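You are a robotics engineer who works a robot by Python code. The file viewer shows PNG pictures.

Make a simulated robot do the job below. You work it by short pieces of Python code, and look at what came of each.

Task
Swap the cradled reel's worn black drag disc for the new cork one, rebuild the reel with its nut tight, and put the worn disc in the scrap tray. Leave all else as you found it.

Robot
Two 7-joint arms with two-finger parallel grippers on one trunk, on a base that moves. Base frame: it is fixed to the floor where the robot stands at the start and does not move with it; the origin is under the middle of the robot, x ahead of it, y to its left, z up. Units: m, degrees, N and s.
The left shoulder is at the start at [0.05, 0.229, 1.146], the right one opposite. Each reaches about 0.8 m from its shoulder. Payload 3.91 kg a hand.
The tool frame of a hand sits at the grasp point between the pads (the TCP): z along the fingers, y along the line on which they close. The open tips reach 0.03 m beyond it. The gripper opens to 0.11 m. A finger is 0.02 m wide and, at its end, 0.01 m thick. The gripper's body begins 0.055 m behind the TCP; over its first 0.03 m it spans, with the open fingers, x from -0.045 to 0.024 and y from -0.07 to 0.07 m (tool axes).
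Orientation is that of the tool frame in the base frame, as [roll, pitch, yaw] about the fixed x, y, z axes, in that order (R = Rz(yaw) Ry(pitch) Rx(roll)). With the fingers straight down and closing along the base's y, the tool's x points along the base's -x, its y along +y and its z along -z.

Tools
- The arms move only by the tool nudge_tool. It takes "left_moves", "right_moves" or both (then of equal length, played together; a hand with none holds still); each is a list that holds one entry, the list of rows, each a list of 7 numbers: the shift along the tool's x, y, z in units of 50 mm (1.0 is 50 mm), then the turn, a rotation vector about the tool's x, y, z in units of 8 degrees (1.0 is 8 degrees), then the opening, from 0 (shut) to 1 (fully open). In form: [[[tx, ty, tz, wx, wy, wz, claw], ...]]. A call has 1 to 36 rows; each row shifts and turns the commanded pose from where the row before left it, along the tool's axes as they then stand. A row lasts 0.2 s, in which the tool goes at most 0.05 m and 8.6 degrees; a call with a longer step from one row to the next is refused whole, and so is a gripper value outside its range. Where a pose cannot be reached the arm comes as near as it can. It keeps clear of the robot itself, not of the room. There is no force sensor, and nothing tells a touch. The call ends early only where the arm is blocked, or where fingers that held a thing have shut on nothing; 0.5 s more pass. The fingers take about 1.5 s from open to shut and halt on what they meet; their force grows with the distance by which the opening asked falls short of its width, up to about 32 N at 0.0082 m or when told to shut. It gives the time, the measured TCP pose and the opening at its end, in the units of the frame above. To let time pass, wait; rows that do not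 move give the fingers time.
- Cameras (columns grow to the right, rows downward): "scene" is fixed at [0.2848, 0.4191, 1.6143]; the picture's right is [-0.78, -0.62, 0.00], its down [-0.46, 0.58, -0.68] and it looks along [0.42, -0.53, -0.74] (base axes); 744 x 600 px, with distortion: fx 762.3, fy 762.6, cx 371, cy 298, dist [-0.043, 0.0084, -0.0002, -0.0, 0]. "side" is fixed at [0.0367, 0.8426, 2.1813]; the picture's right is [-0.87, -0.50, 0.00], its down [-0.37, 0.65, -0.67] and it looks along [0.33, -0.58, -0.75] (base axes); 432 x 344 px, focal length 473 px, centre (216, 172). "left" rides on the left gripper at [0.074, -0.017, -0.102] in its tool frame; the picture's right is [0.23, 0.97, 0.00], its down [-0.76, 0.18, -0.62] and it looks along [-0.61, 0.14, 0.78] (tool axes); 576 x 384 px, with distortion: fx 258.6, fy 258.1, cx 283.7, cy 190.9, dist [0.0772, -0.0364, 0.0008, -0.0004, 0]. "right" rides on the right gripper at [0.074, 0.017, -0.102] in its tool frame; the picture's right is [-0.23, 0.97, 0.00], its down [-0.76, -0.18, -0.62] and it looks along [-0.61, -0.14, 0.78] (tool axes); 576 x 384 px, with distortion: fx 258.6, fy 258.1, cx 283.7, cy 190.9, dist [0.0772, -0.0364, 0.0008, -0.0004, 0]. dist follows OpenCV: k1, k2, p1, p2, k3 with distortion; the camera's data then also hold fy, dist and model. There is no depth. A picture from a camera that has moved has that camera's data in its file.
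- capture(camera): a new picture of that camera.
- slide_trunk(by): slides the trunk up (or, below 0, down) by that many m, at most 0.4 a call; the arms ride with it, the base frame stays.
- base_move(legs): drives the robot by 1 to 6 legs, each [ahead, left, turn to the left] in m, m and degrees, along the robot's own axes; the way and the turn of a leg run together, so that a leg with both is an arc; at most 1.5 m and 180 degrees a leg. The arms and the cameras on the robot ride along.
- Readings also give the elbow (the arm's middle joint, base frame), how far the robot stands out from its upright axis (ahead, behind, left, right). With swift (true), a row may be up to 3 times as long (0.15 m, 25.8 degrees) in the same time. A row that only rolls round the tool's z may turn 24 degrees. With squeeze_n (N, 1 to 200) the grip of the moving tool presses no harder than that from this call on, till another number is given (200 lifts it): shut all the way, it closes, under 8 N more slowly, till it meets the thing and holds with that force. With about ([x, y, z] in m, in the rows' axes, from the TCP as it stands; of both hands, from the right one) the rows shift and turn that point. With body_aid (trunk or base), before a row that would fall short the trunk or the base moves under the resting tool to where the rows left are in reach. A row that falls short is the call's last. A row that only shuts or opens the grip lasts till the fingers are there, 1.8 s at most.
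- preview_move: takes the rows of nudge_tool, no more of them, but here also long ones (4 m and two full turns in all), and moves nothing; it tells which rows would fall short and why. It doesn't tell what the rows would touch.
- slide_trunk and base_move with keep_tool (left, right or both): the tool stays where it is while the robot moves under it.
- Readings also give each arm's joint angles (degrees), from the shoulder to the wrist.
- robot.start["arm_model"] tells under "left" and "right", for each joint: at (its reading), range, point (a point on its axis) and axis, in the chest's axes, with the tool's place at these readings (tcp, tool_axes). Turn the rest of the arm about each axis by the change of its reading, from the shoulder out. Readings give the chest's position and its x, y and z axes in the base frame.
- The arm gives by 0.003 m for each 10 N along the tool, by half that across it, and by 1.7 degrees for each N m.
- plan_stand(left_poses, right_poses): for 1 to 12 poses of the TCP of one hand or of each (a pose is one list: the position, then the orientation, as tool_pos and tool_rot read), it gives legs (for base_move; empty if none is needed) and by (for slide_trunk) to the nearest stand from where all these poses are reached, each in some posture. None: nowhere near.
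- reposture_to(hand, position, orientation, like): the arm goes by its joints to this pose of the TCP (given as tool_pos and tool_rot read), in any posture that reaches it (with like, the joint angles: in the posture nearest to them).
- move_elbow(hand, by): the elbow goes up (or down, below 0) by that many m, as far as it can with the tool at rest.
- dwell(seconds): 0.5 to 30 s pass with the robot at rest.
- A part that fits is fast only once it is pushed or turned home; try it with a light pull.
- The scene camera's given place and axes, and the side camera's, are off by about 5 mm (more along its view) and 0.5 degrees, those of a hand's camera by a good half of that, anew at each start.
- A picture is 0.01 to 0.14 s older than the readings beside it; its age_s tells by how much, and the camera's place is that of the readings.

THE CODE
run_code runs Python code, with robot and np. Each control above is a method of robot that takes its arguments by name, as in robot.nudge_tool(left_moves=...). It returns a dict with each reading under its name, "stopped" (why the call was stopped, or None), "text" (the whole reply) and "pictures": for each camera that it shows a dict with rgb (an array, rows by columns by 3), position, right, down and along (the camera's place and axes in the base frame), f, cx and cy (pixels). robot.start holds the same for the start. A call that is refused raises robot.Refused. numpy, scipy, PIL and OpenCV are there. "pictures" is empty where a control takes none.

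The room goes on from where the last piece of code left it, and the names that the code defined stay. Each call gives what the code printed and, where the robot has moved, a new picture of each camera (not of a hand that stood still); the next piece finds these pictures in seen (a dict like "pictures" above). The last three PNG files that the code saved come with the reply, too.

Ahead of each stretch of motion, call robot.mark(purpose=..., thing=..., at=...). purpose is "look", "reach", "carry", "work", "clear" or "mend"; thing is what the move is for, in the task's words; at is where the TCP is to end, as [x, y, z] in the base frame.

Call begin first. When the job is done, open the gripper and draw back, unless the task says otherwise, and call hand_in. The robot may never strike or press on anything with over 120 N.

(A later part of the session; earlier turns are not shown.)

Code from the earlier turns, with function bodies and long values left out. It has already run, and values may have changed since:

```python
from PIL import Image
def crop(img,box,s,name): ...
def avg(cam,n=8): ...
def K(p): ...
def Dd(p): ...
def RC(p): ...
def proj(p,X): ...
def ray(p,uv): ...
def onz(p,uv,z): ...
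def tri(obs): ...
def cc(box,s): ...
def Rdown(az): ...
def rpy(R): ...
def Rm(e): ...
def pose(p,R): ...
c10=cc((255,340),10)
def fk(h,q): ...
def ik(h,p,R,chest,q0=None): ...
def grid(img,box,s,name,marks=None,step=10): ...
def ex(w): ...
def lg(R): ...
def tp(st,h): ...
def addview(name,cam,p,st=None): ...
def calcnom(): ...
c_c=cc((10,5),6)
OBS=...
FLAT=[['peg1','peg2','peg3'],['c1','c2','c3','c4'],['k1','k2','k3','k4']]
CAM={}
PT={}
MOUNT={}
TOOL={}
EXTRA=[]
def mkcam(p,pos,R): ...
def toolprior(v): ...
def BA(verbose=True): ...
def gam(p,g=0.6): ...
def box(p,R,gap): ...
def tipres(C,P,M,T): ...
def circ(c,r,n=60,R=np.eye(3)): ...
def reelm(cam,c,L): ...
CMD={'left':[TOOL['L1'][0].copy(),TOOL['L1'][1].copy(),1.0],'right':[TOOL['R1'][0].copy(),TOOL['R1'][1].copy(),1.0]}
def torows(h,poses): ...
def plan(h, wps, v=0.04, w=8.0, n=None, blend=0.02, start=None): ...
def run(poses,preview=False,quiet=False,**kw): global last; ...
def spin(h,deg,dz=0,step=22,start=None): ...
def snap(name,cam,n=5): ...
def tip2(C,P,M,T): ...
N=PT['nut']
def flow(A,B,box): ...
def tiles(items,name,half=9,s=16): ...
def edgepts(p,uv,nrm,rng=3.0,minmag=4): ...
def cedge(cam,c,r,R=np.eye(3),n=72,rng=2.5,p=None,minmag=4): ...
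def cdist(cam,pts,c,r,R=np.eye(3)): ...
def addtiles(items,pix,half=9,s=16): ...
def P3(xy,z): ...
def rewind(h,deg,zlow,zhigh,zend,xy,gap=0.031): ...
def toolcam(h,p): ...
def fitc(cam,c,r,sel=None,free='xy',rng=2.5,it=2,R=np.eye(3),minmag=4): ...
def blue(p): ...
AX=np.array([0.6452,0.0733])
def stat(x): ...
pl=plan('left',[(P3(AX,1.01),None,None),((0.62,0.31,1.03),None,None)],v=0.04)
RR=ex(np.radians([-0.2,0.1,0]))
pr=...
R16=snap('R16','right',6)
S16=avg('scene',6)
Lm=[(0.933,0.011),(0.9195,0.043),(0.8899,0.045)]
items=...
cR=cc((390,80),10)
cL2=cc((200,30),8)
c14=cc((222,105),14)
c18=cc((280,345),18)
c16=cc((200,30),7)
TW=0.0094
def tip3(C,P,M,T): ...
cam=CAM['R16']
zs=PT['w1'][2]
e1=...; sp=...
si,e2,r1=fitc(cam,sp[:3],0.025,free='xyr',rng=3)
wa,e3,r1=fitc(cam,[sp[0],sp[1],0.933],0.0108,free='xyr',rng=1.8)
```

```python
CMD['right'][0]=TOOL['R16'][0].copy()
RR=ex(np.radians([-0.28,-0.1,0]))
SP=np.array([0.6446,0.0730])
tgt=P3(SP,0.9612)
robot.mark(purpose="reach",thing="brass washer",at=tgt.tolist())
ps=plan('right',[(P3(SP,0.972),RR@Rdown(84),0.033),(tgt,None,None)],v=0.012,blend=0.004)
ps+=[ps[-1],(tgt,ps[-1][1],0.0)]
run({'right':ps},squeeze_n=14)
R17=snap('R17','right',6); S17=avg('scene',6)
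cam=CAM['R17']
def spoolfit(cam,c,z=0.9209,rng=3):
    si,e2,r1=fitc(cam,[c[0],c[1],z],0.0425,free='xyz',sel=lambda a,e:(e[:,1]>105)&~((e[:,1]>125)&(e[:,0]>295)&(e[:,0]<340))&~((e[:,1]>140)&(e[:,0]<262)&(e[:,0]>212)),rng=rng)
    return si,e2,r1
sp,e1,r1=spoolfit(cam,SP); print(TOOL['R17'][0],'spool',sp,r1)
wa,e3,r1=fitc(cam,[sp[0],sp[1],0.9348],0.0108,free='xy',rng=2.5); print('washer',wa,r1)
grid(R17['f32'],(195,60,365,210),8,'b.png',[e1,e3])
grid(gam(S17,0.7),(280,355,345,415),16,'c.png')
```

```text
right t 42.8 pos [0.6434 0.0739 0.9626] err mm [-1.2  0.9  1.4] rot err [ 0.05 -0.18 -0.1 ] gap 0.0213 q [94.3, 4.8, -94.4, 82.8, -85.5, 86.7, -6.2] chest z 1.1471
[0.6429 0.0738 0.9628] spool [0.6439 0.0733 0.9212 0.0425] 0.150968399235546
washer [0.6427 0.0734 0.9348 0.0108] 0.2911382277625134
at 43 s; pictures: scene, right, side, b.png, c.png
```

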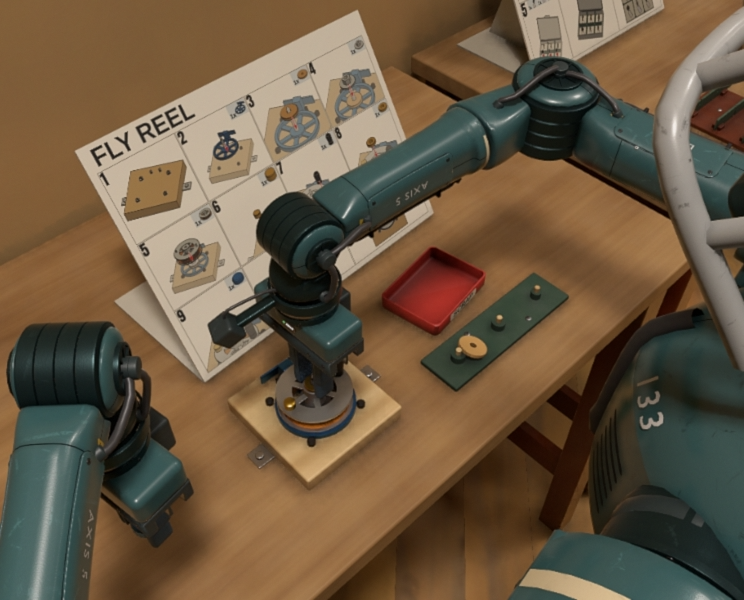

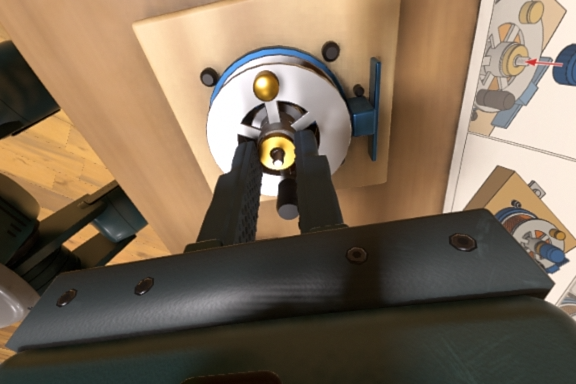

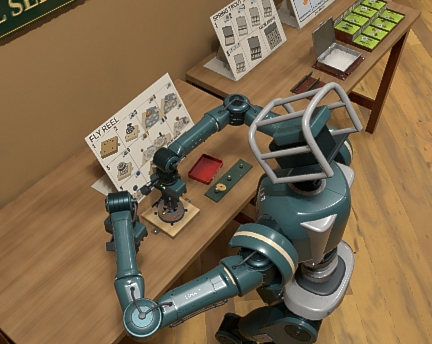

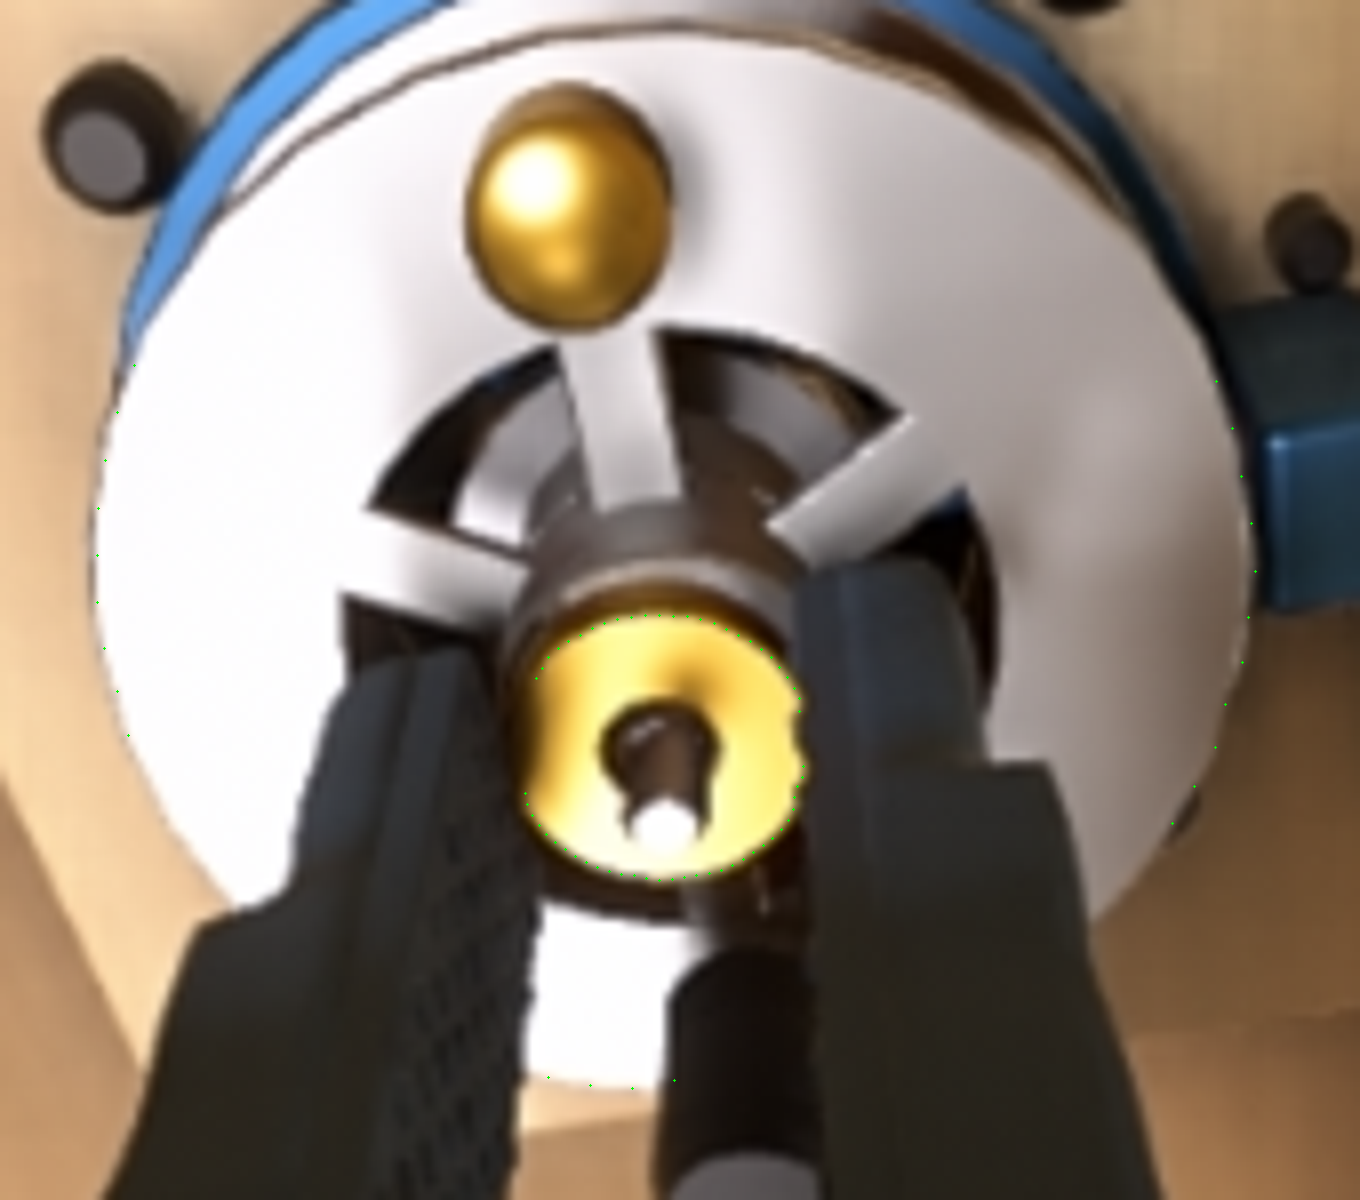

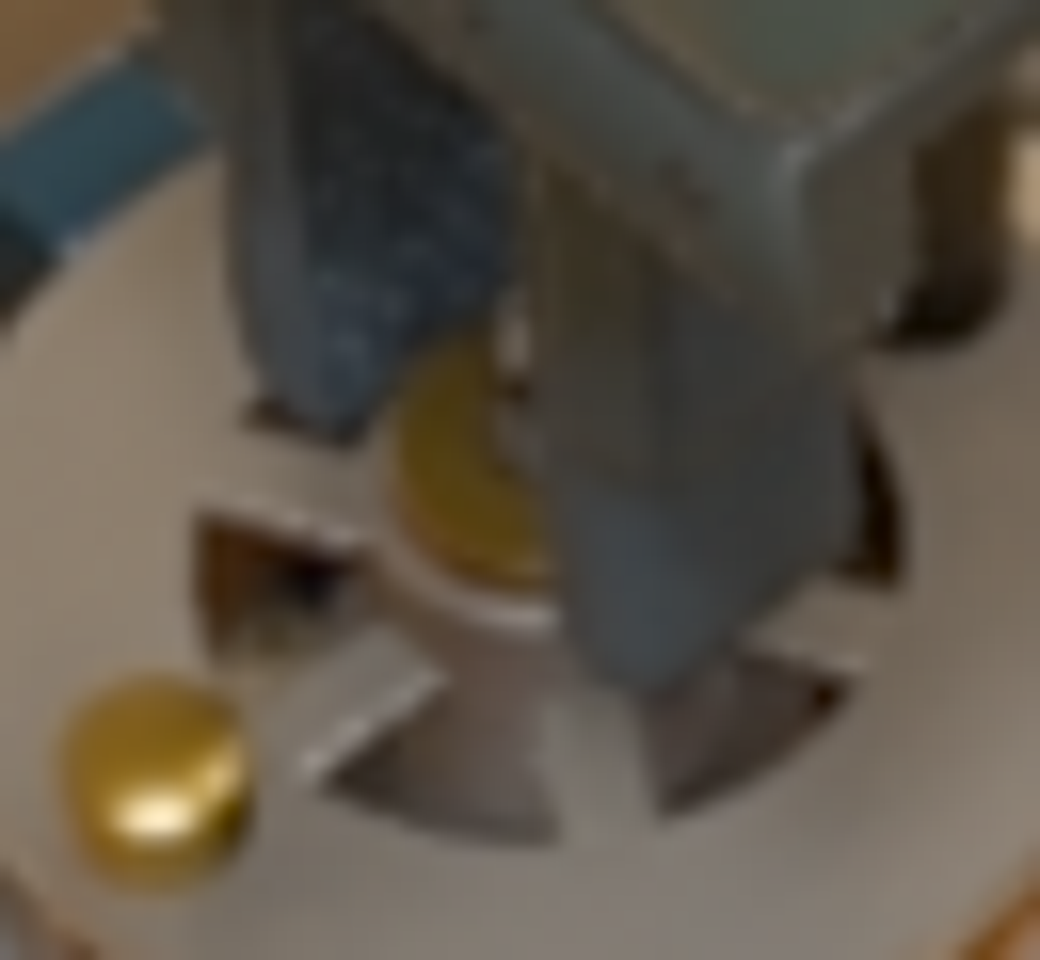

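```python
WASH=dict(cmd=CMD['right'][0].copy(),pic=R17)
p,R,g=CMD['right']
pk=PT['peg3']; tgt=P3(pk,0.940)
robot.mark(purpose="carry",thing="brass washer",at=P3(pk,0.918).tolist())
a=plan('right',[(p+[0.0006,0,0.018],None,None)],n=3)
b=plan('right',[(p+[0,0,0.045],None,None),(P3(pk,0.99),None,None),(P3(pk,0.95),None,None)],start=a[-1],blend=0.04)
c=plan('right',[(tgt,None,None)],start=b[-1],n=1)
run({'right':a+b+c})
R18=snap('R18','right',6); S18=avg('scene',6)
grid(R18['f32'],(170,0,400,210),6,'a.png',[proj(CAM['R18'],[PT[k] for k in PT]),proj(CAM['R18'],circ(pk,0.0035,20)),proj(CAM['R18'],circ(P3(pk,0.8764),0.007,30))])
grid(gam(S18,0.8),(255,340,375,455),9,'b.png')
grid(gam(S18,0.7),(485,235,585,335),10,'c.png')
print(flow(R17,R18,(264,140,292,168)))
```

```text
right t 46.2 pos [ 0.5375 -0.2403  0.9388] err mm [-3.2 -0.  -1.2] rot err [ 0.06 -0.08  0.  ] gap 0.0212 q [93.1, 69.6, -97.2, 131.0, -92.3, 86.1, -22.5] chest z 1.1468
Traceback (most recent call last):
  File "code32", line 11, in <module>
    grid(R18['f32'],(170,0,400,210),6,'a.png',[proj(CAM['R18'],[PT[k] for k in PT]),proj(CAM['R18'],circ(pk,0.0035,20)),proj(CAM['R18'],circ(P3(pk,0.8764),0.007,30))])
    ~~~~^^^^^^^^^^^^^^^^^^^^^^^^^^^^^^^^^^^^^^^^^^^^^^^^^^^^^^^^^^^^^^^^^^^^^^^^^^^^^^^^^^^^^^^^^^^^^^^^^^^^^^^^^^^^^^^^^^^^^^^^^^^^^^^^^^^^^^^^^^^^^^^^^^^^^^^^^^^^^^^
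  File "code7", line 11, in grid
    cv2.circle(im,(int(round((u+0.5-box[0])*s)),int(round((v+0.5-box[1])*s))),1,col,-1)
    ~~~~~~~~~~^^^^^^^^^^^^^^^^^^^^^^^^^^^^^^^^^^^^^^^^^^^^^^^^^^^^^^^^^^^^^^^^^^^^^^^^^
cv2.error: OpenCV(4.12.0) :-1: error: (-5:Bad argument) in function 'circle'
> Overload resolution failed:
>  - Can't parse 'center'. Sequence item with index 1 has a wrong type
>  - Can't parse 'center'. Sequence item with index 1 has a wrong type
at 46 s; pictures: scene, right, side
```

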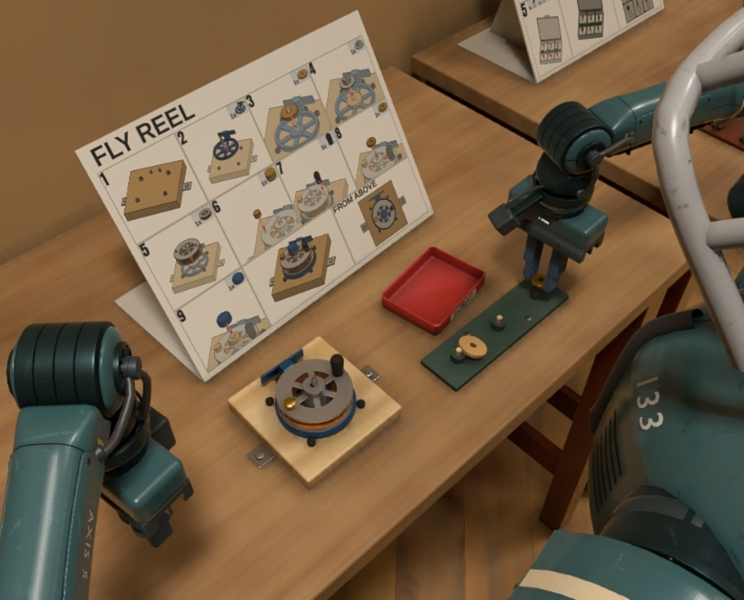

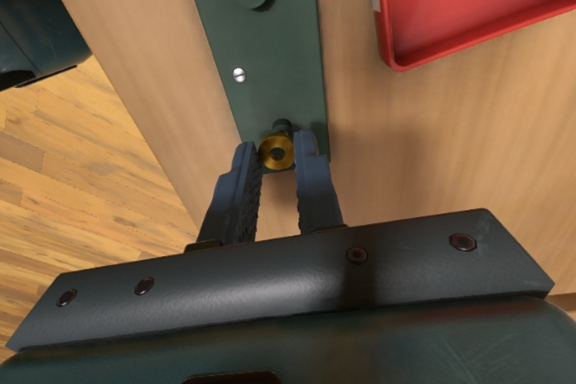

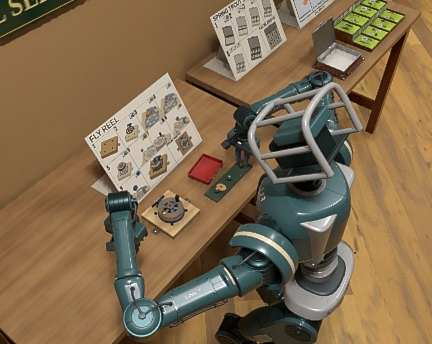

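```python
_grid=grid
def grid(img,box,s,name,marks=None):
    if marks is not None:
        marks=[(np.clip(m[0],-1e4,1e4),m[1]) if isinstance(m,tuple) else np.clip(m,-1e4,1e4) for m in marks]
    return _grid(img,box,s,name,marks)
def pegm(cam,pk,r): return [(proj(cam,circ(pk,0.0035,20)),(255,0,0)),proj(cam,circ(P3(pk,0.8764),r,30)),proj(cam,circ(P3(pk,0.8854),r,30))]
t,R=TOOL['R18']; wc=t+R@np.array([-0.0004,0,0.0278])
grid(gam(R18,0.6),(240,100,320,185),14,'a.png',pegm(CAM['R18'],pk,0.007)+[(proj(CAM['R18'],circ(wc,0.0108)),(0,0,255))])
grid(gam(S18,0.8),(255,340,375,455),9,'b.png')
grid(gam(S18,0.6),(510,255,570,315),16,'c.png',pegm(CAM['S0'],pk,0.007)+[(proj(CAM['S0'],circ(wc,0.0108)),(0,0,255))])
print(t)
```

```text
[ 0.537  -0.2392  0.9395]
at 46 s; pictures: a.png, b.png, c.png
```

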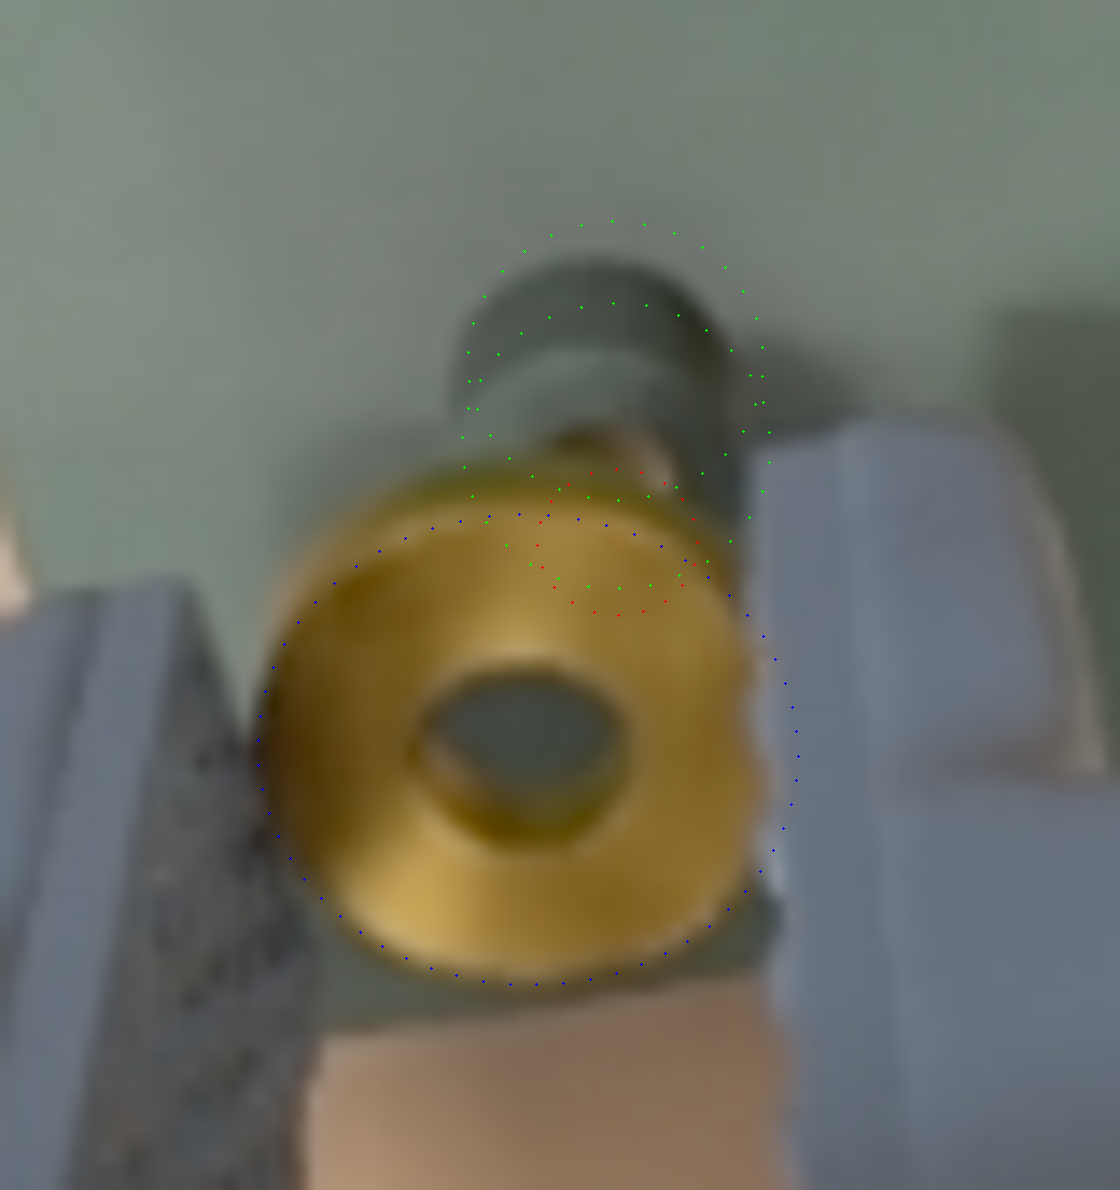

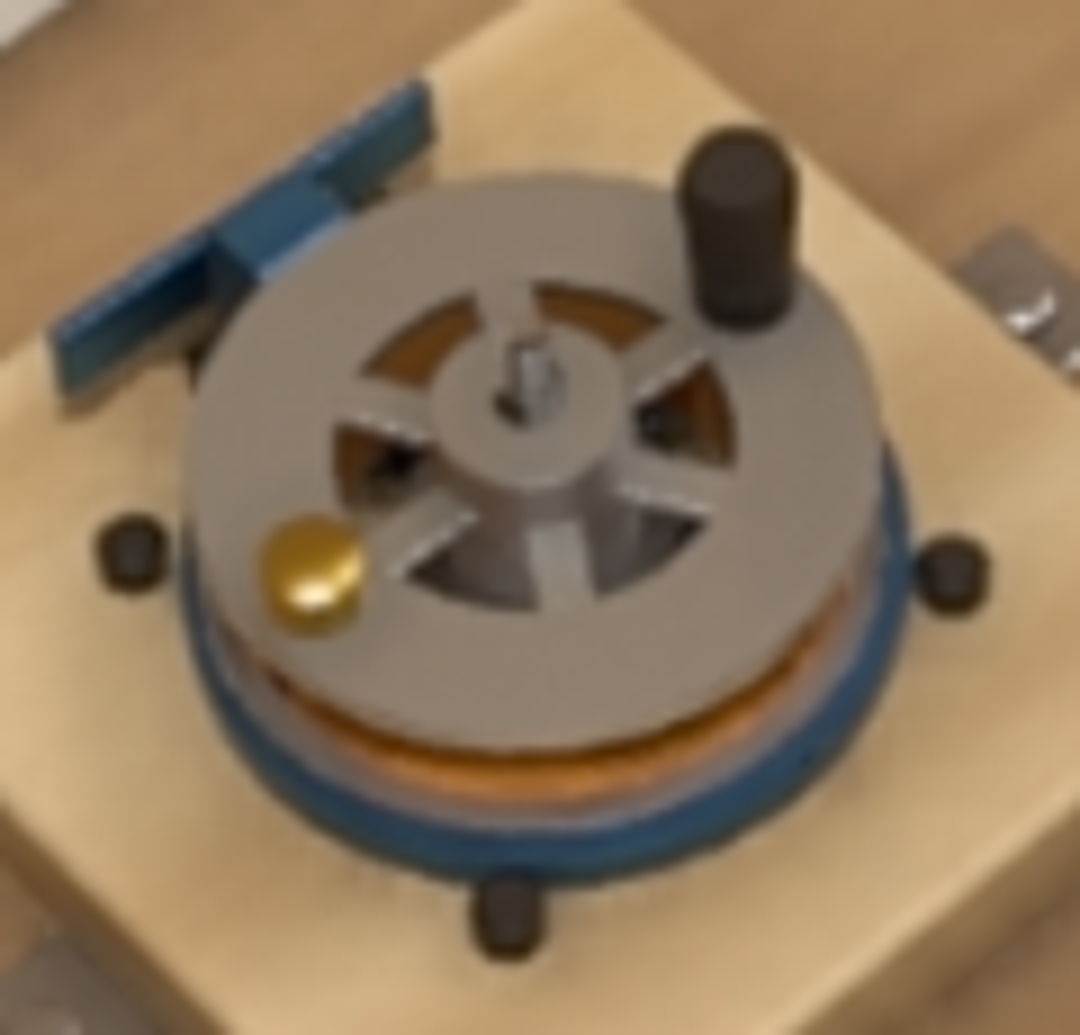

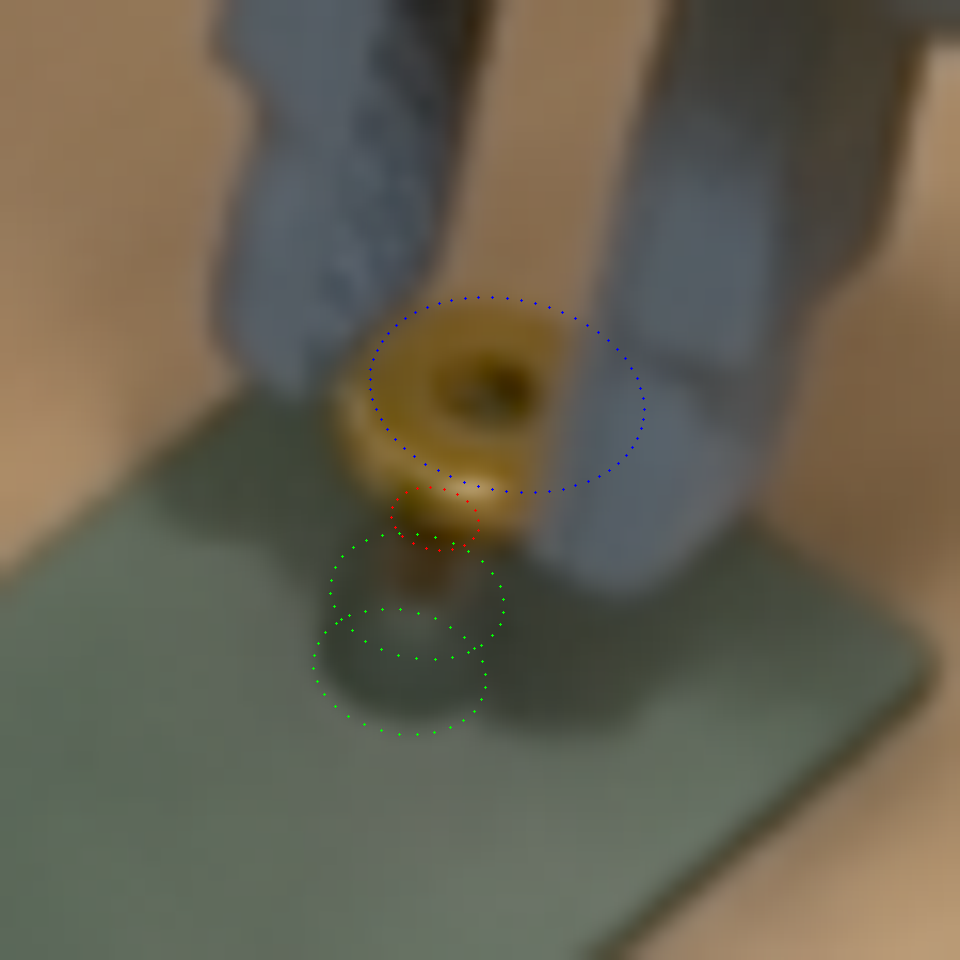

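```python
def pegm(cam,pk,r,hs=0.008,hb=0.017): return [(proj(cam,circ(pk,0.0035,24)),(255,0,0)),proj(cam,circ(P3(pk,pk[2]-hb),r,40)),proj(cam,circ(P3(pk,pk[2]-hs),r,40)),(proj(cam,circ(P3(pk,pk[2]-hs),0.0035,24)),(0,0,255))]
ims=[]
for n,k,r in(('L2','peg2',0.0085),('L2','peg1',0.0085),('R0','peg3',0.0065),('R1','peg3',0.0065),('S0','peg3',0.0065),('S0','peg2',0.0085)):
    uv=proj(CAM[n],PT[k]-[0,0,0.009])[0].round().astype(int)
    ims.append(grid(gam(CAM[n],0.7),(uv[0]-19,uv[1]-19,uv[0]+19,uv[1]+19),14,None,pegm(CAM[n],PT[k],r)))
Image.fromarray(np.vstack([np.hstack(ims[:3]),np.hstack(ims[3:])])).save('a.png')
def line(a,b,n=60): return np.linspace(a,b,n)
E=np.vstack([line(PT['c1'],PT['c4'],120),line(PT['c2'],PT['c3'],120),line(PT['c3'],PT['c4'],30)])
grid(gam(R18,0.7),(185,0,345,185),7,'b.png',pegm(CAM['R18'],pk,0.0065)+pegm(CAM['R18'],PT['peg2'],0.0085)+[proj(CAM['R18'],E)])
```

```text
at 46 s; pictures: a.png, b.png
```

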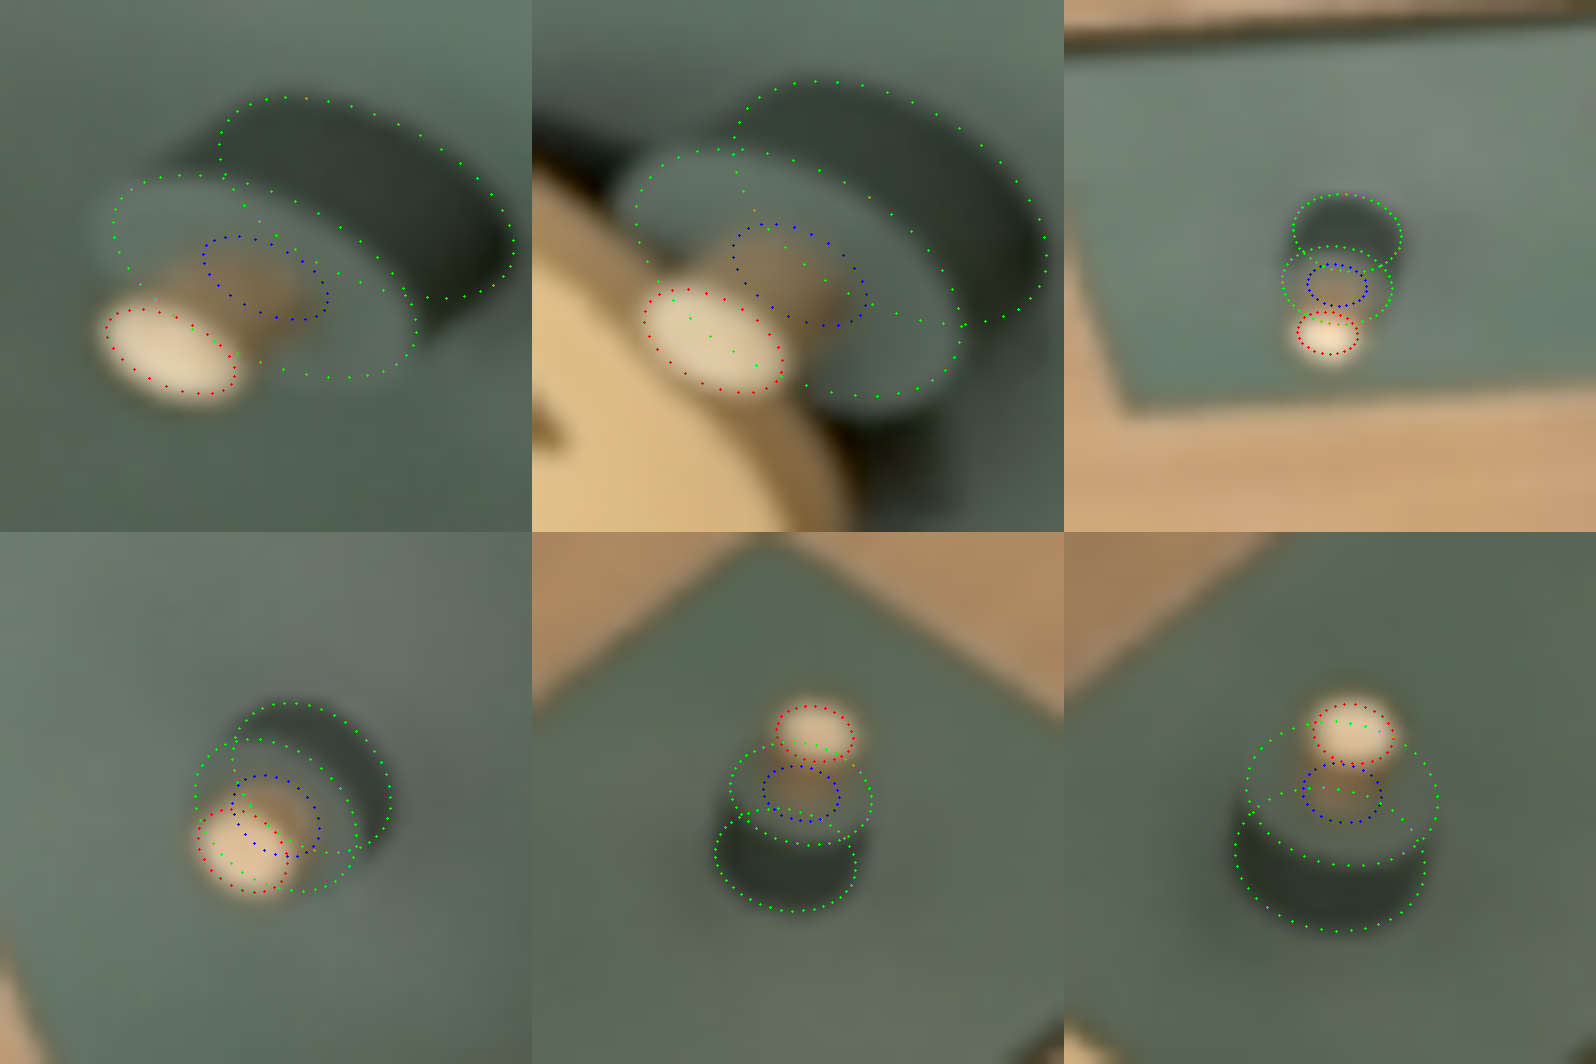

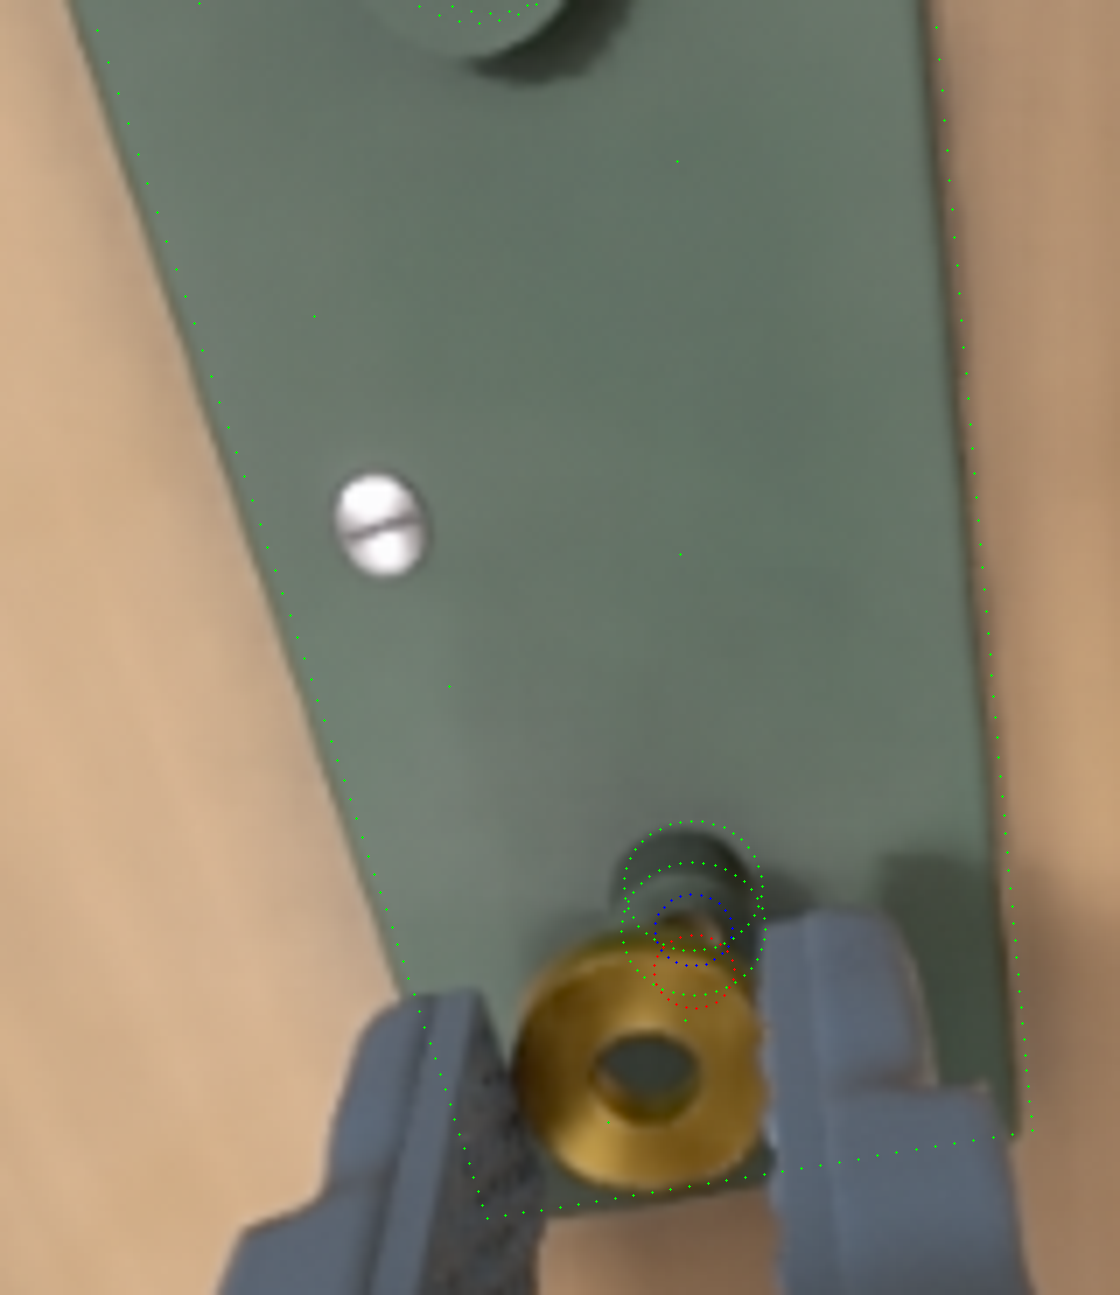

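```python
def rel(h,d,n=None,v=0.008,gap=None,R=None,**kw):
    p=CMD[h][0]; return run({h:plan(h,[(p+np.array(d)/1000,R,gap)],v=v,n=n)},**kw)
rel('right',[2.6,-1.6,-9.5],n=3)
R19=snap('R19','right',6); S19=avg('scene',6)
def showpeg(n,S,pk,r,off,rr):
    t,R=TOOL[n]; wc=t+R@np.array(off); print('tool',t,'part-peg mm',((wc-pk)*1000).round(1))
    ex_=lambda c:[(proj(c,circ(wc,q,48,R)),(0,255,255)) for q in rr]
    grid(gam(CAM[n],0.6),(235,100,325,190),13,'a.png',pegm(CAM[n],pk,r)+ex_(CAM[n]))
    u=proj(CAM['S0'],pk)[0].round().astype(int)
    grid(gam(S,0.6),(u[0]-25,u[1]-27,u[0]+25,u[1]+23),16,'c.png',pegm(CAM['S0'],pk,r)+ex_(CAM['S0']))
showpeg('R19',S19,pk,0.0065,[-0.0004,0,0.0278],[0.0108,0.0044])
```

```text
right t 47.3 pos [ 0.5418 -0.241   0.9319] err mm [-1.5  0.9  1.4] rot err [-0.05 -0.17 -0.1 ] gap 0.0212 q [92.0, 69.3, -97.8, 129.9, -93.7, 85.1, -23.2] chest z 1.1468
tool [ 0.5424 -0.2412  0.9315] part-peg mm [ 1.7 -1.5  9.2]
at 47 s; pictures: scene, right, side, a.png, c.png
```

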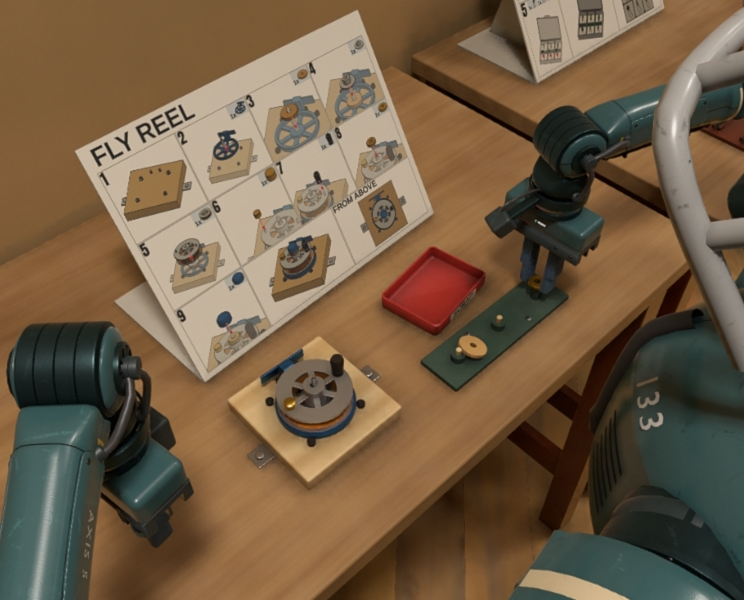

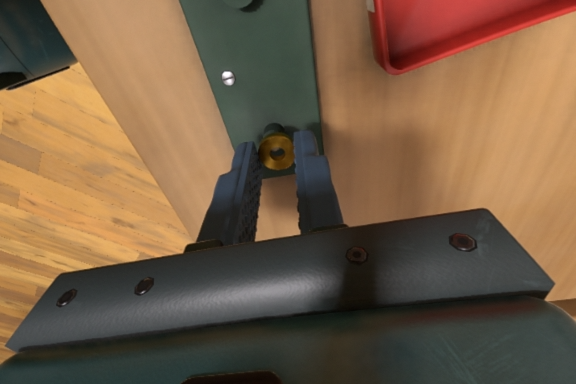

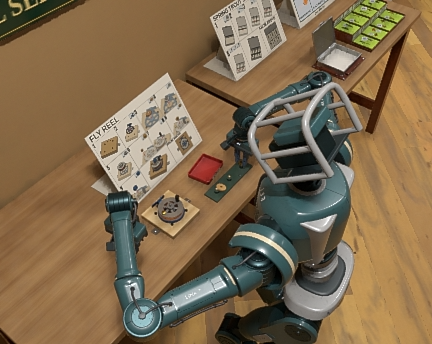

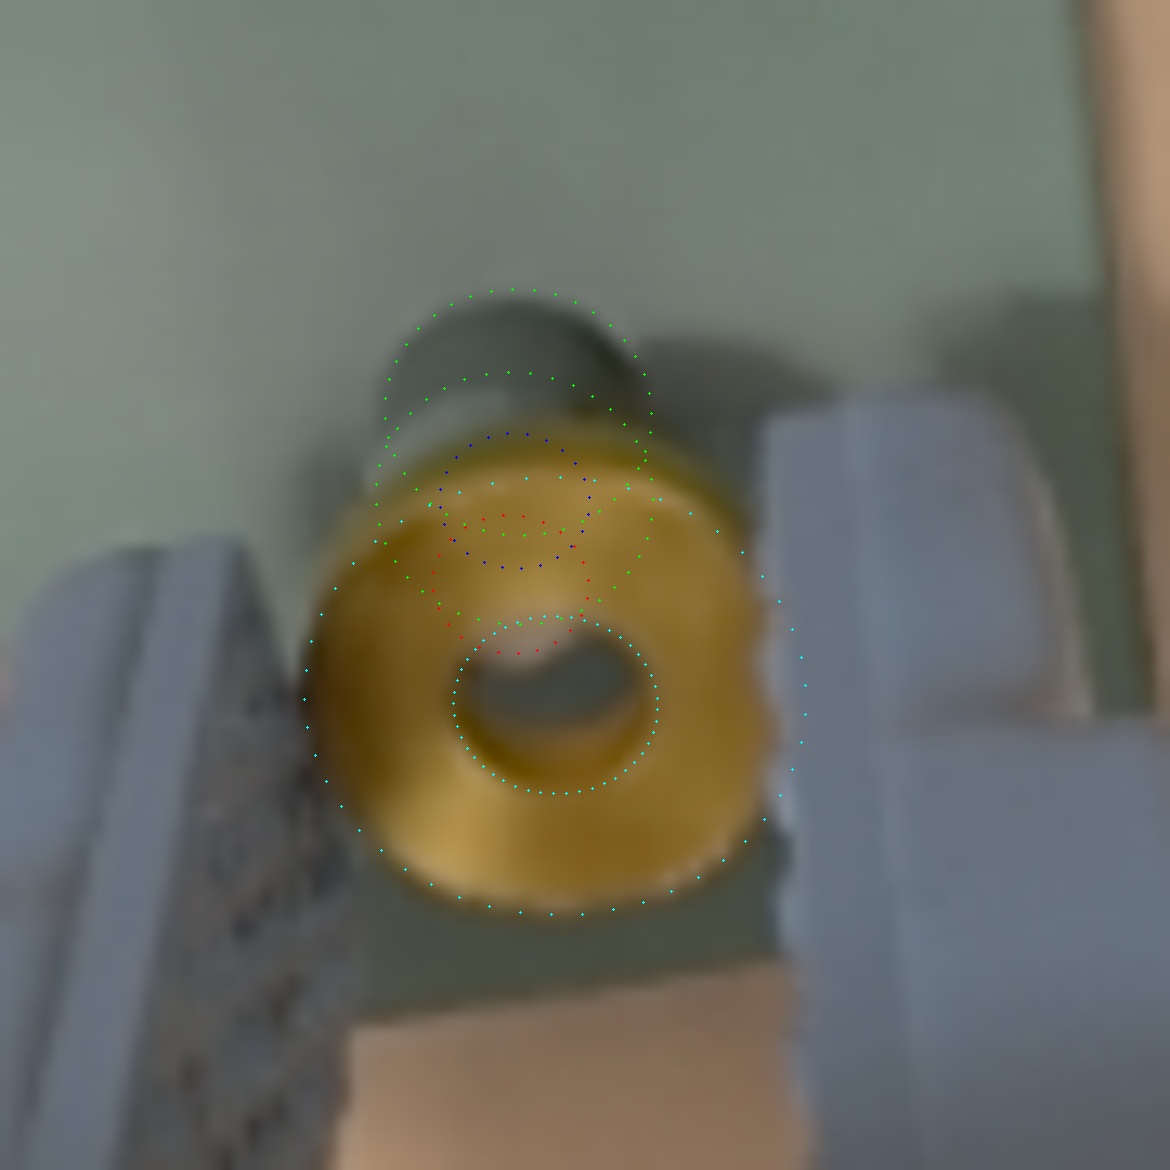

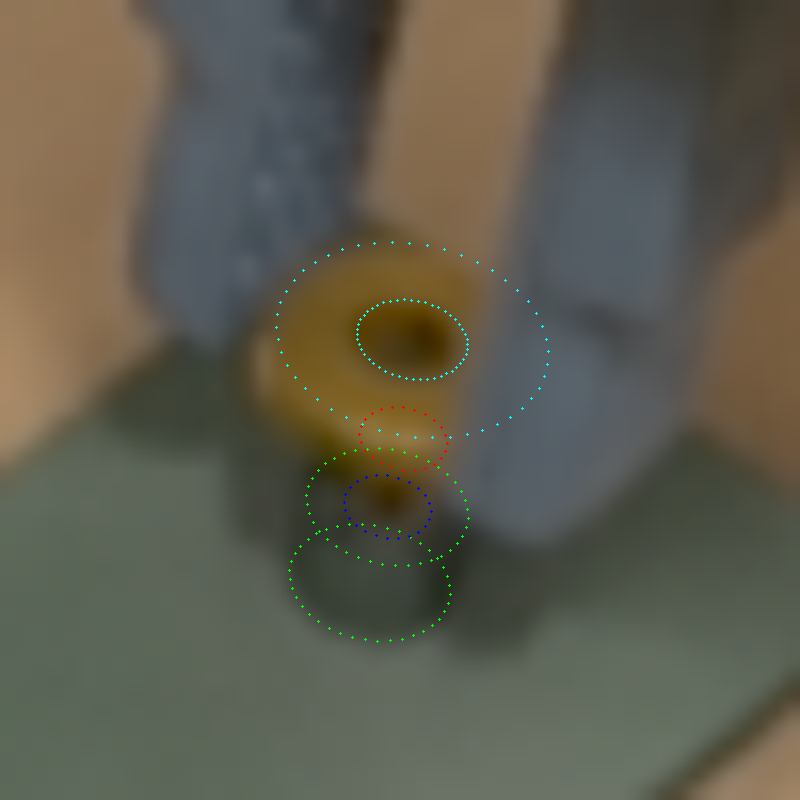

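```python
CMD['right'][0]=CMD['right'][0]+np.array([-0.0008,0.001,0.0011])
rel('right',[-1.8,0.4,-3.0],n=2)
R20=snap('R20','right',6); S20=avg('scene',6)
showpeg('R20',S20,pk,0.0065,[-0.0001,0,0.0278],[0.0108,0.0044])
```

```text
right t 47.9 pos [ 0.5401 -0.2415  0.9278] err mm [-0.6 -1.  -0.8] rot err [ 0.06 -0.08  0.  ] gap 0.0212 q [91.6, 69.4, -98.0, 130.3, -94.1, 84.8, -22.9] chest z 1.1468
tool [ 0.5392 -0.241   0.9279] part-peg mm [-1.5 -0.9  5.6]
at 48 s; pictures: scene, side, a.png, c.png
```

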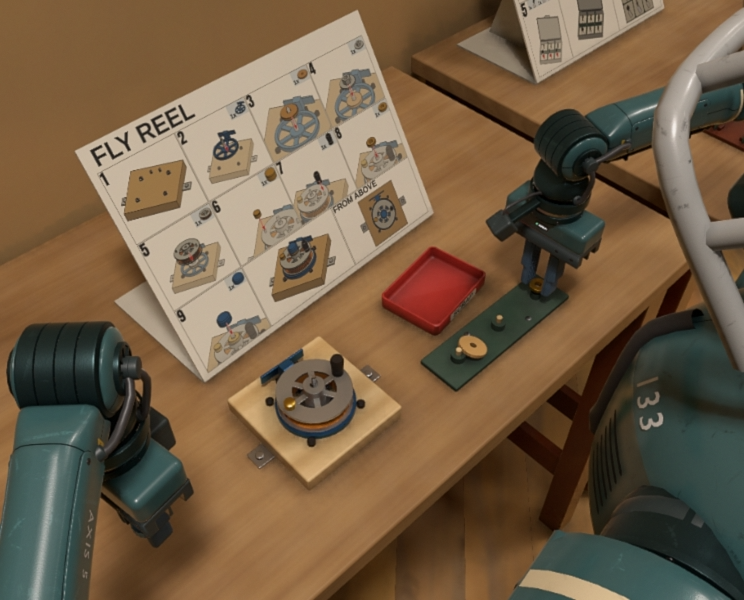

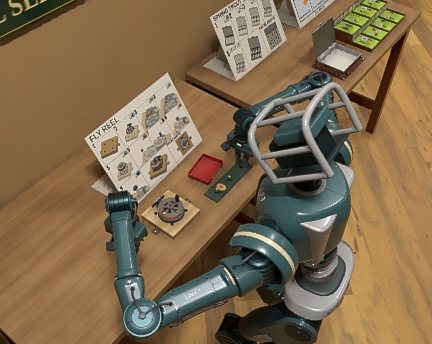

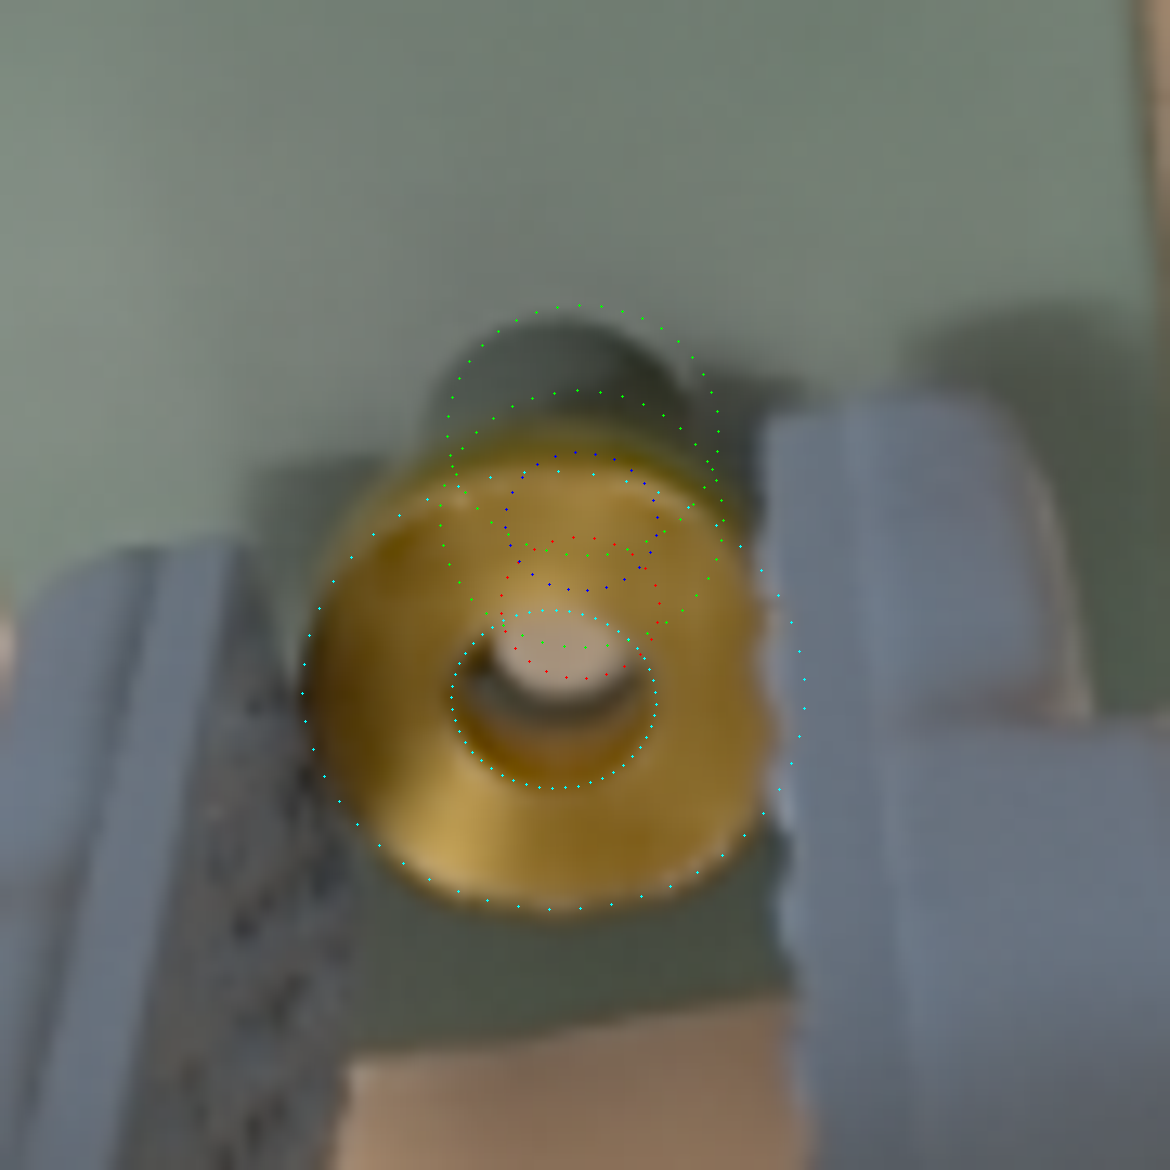

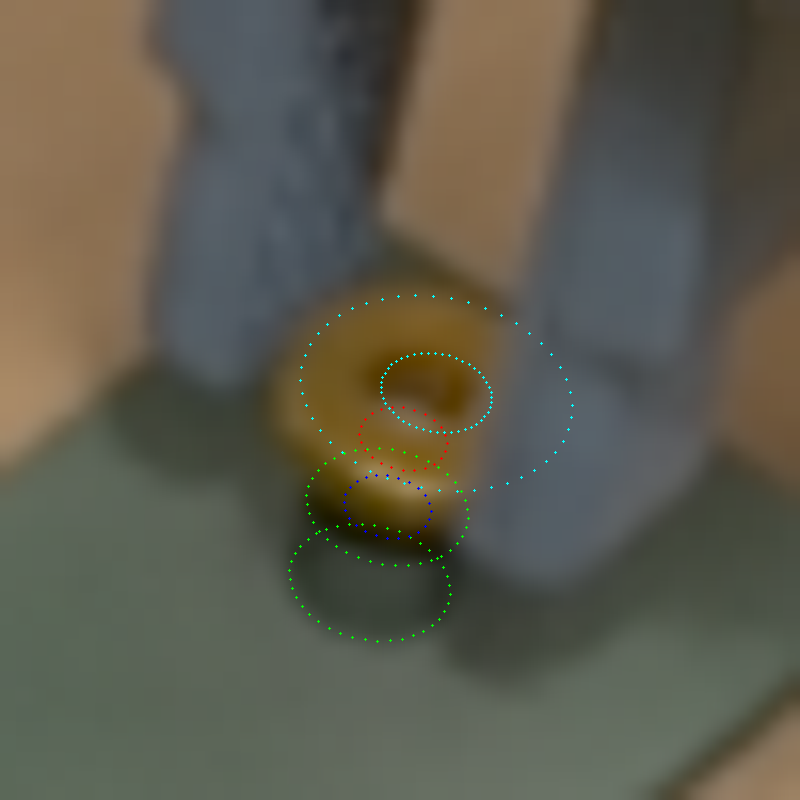

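```python
rel('right',[0.1,-0.1,-8.6],n=4)
R21=snap('R21','right',6); S21=avg('scene',6)
showpeg('R21',S21,pk,0.0065,[-0.0001,0,0.0278],[0.0108,0.0044])
```

```text
right t 49.1 pos [ 0.5389 -0.2403  0.9199] err mm [-1.9  0.3 -0.1] rot err [-0.05 -0.17 -0.1 ] gap 0.0212 q [90.5, 69.3, -98.6, 130.1, -95.5, 83.8, -22.8] chest z 1.1468
tool [ 0.5393 -0.2408  0.9203] part-peg mm [-1.4 -0.8 -2. ]
at 49 s; pictures: scene, right, side, a.png, c.png
```

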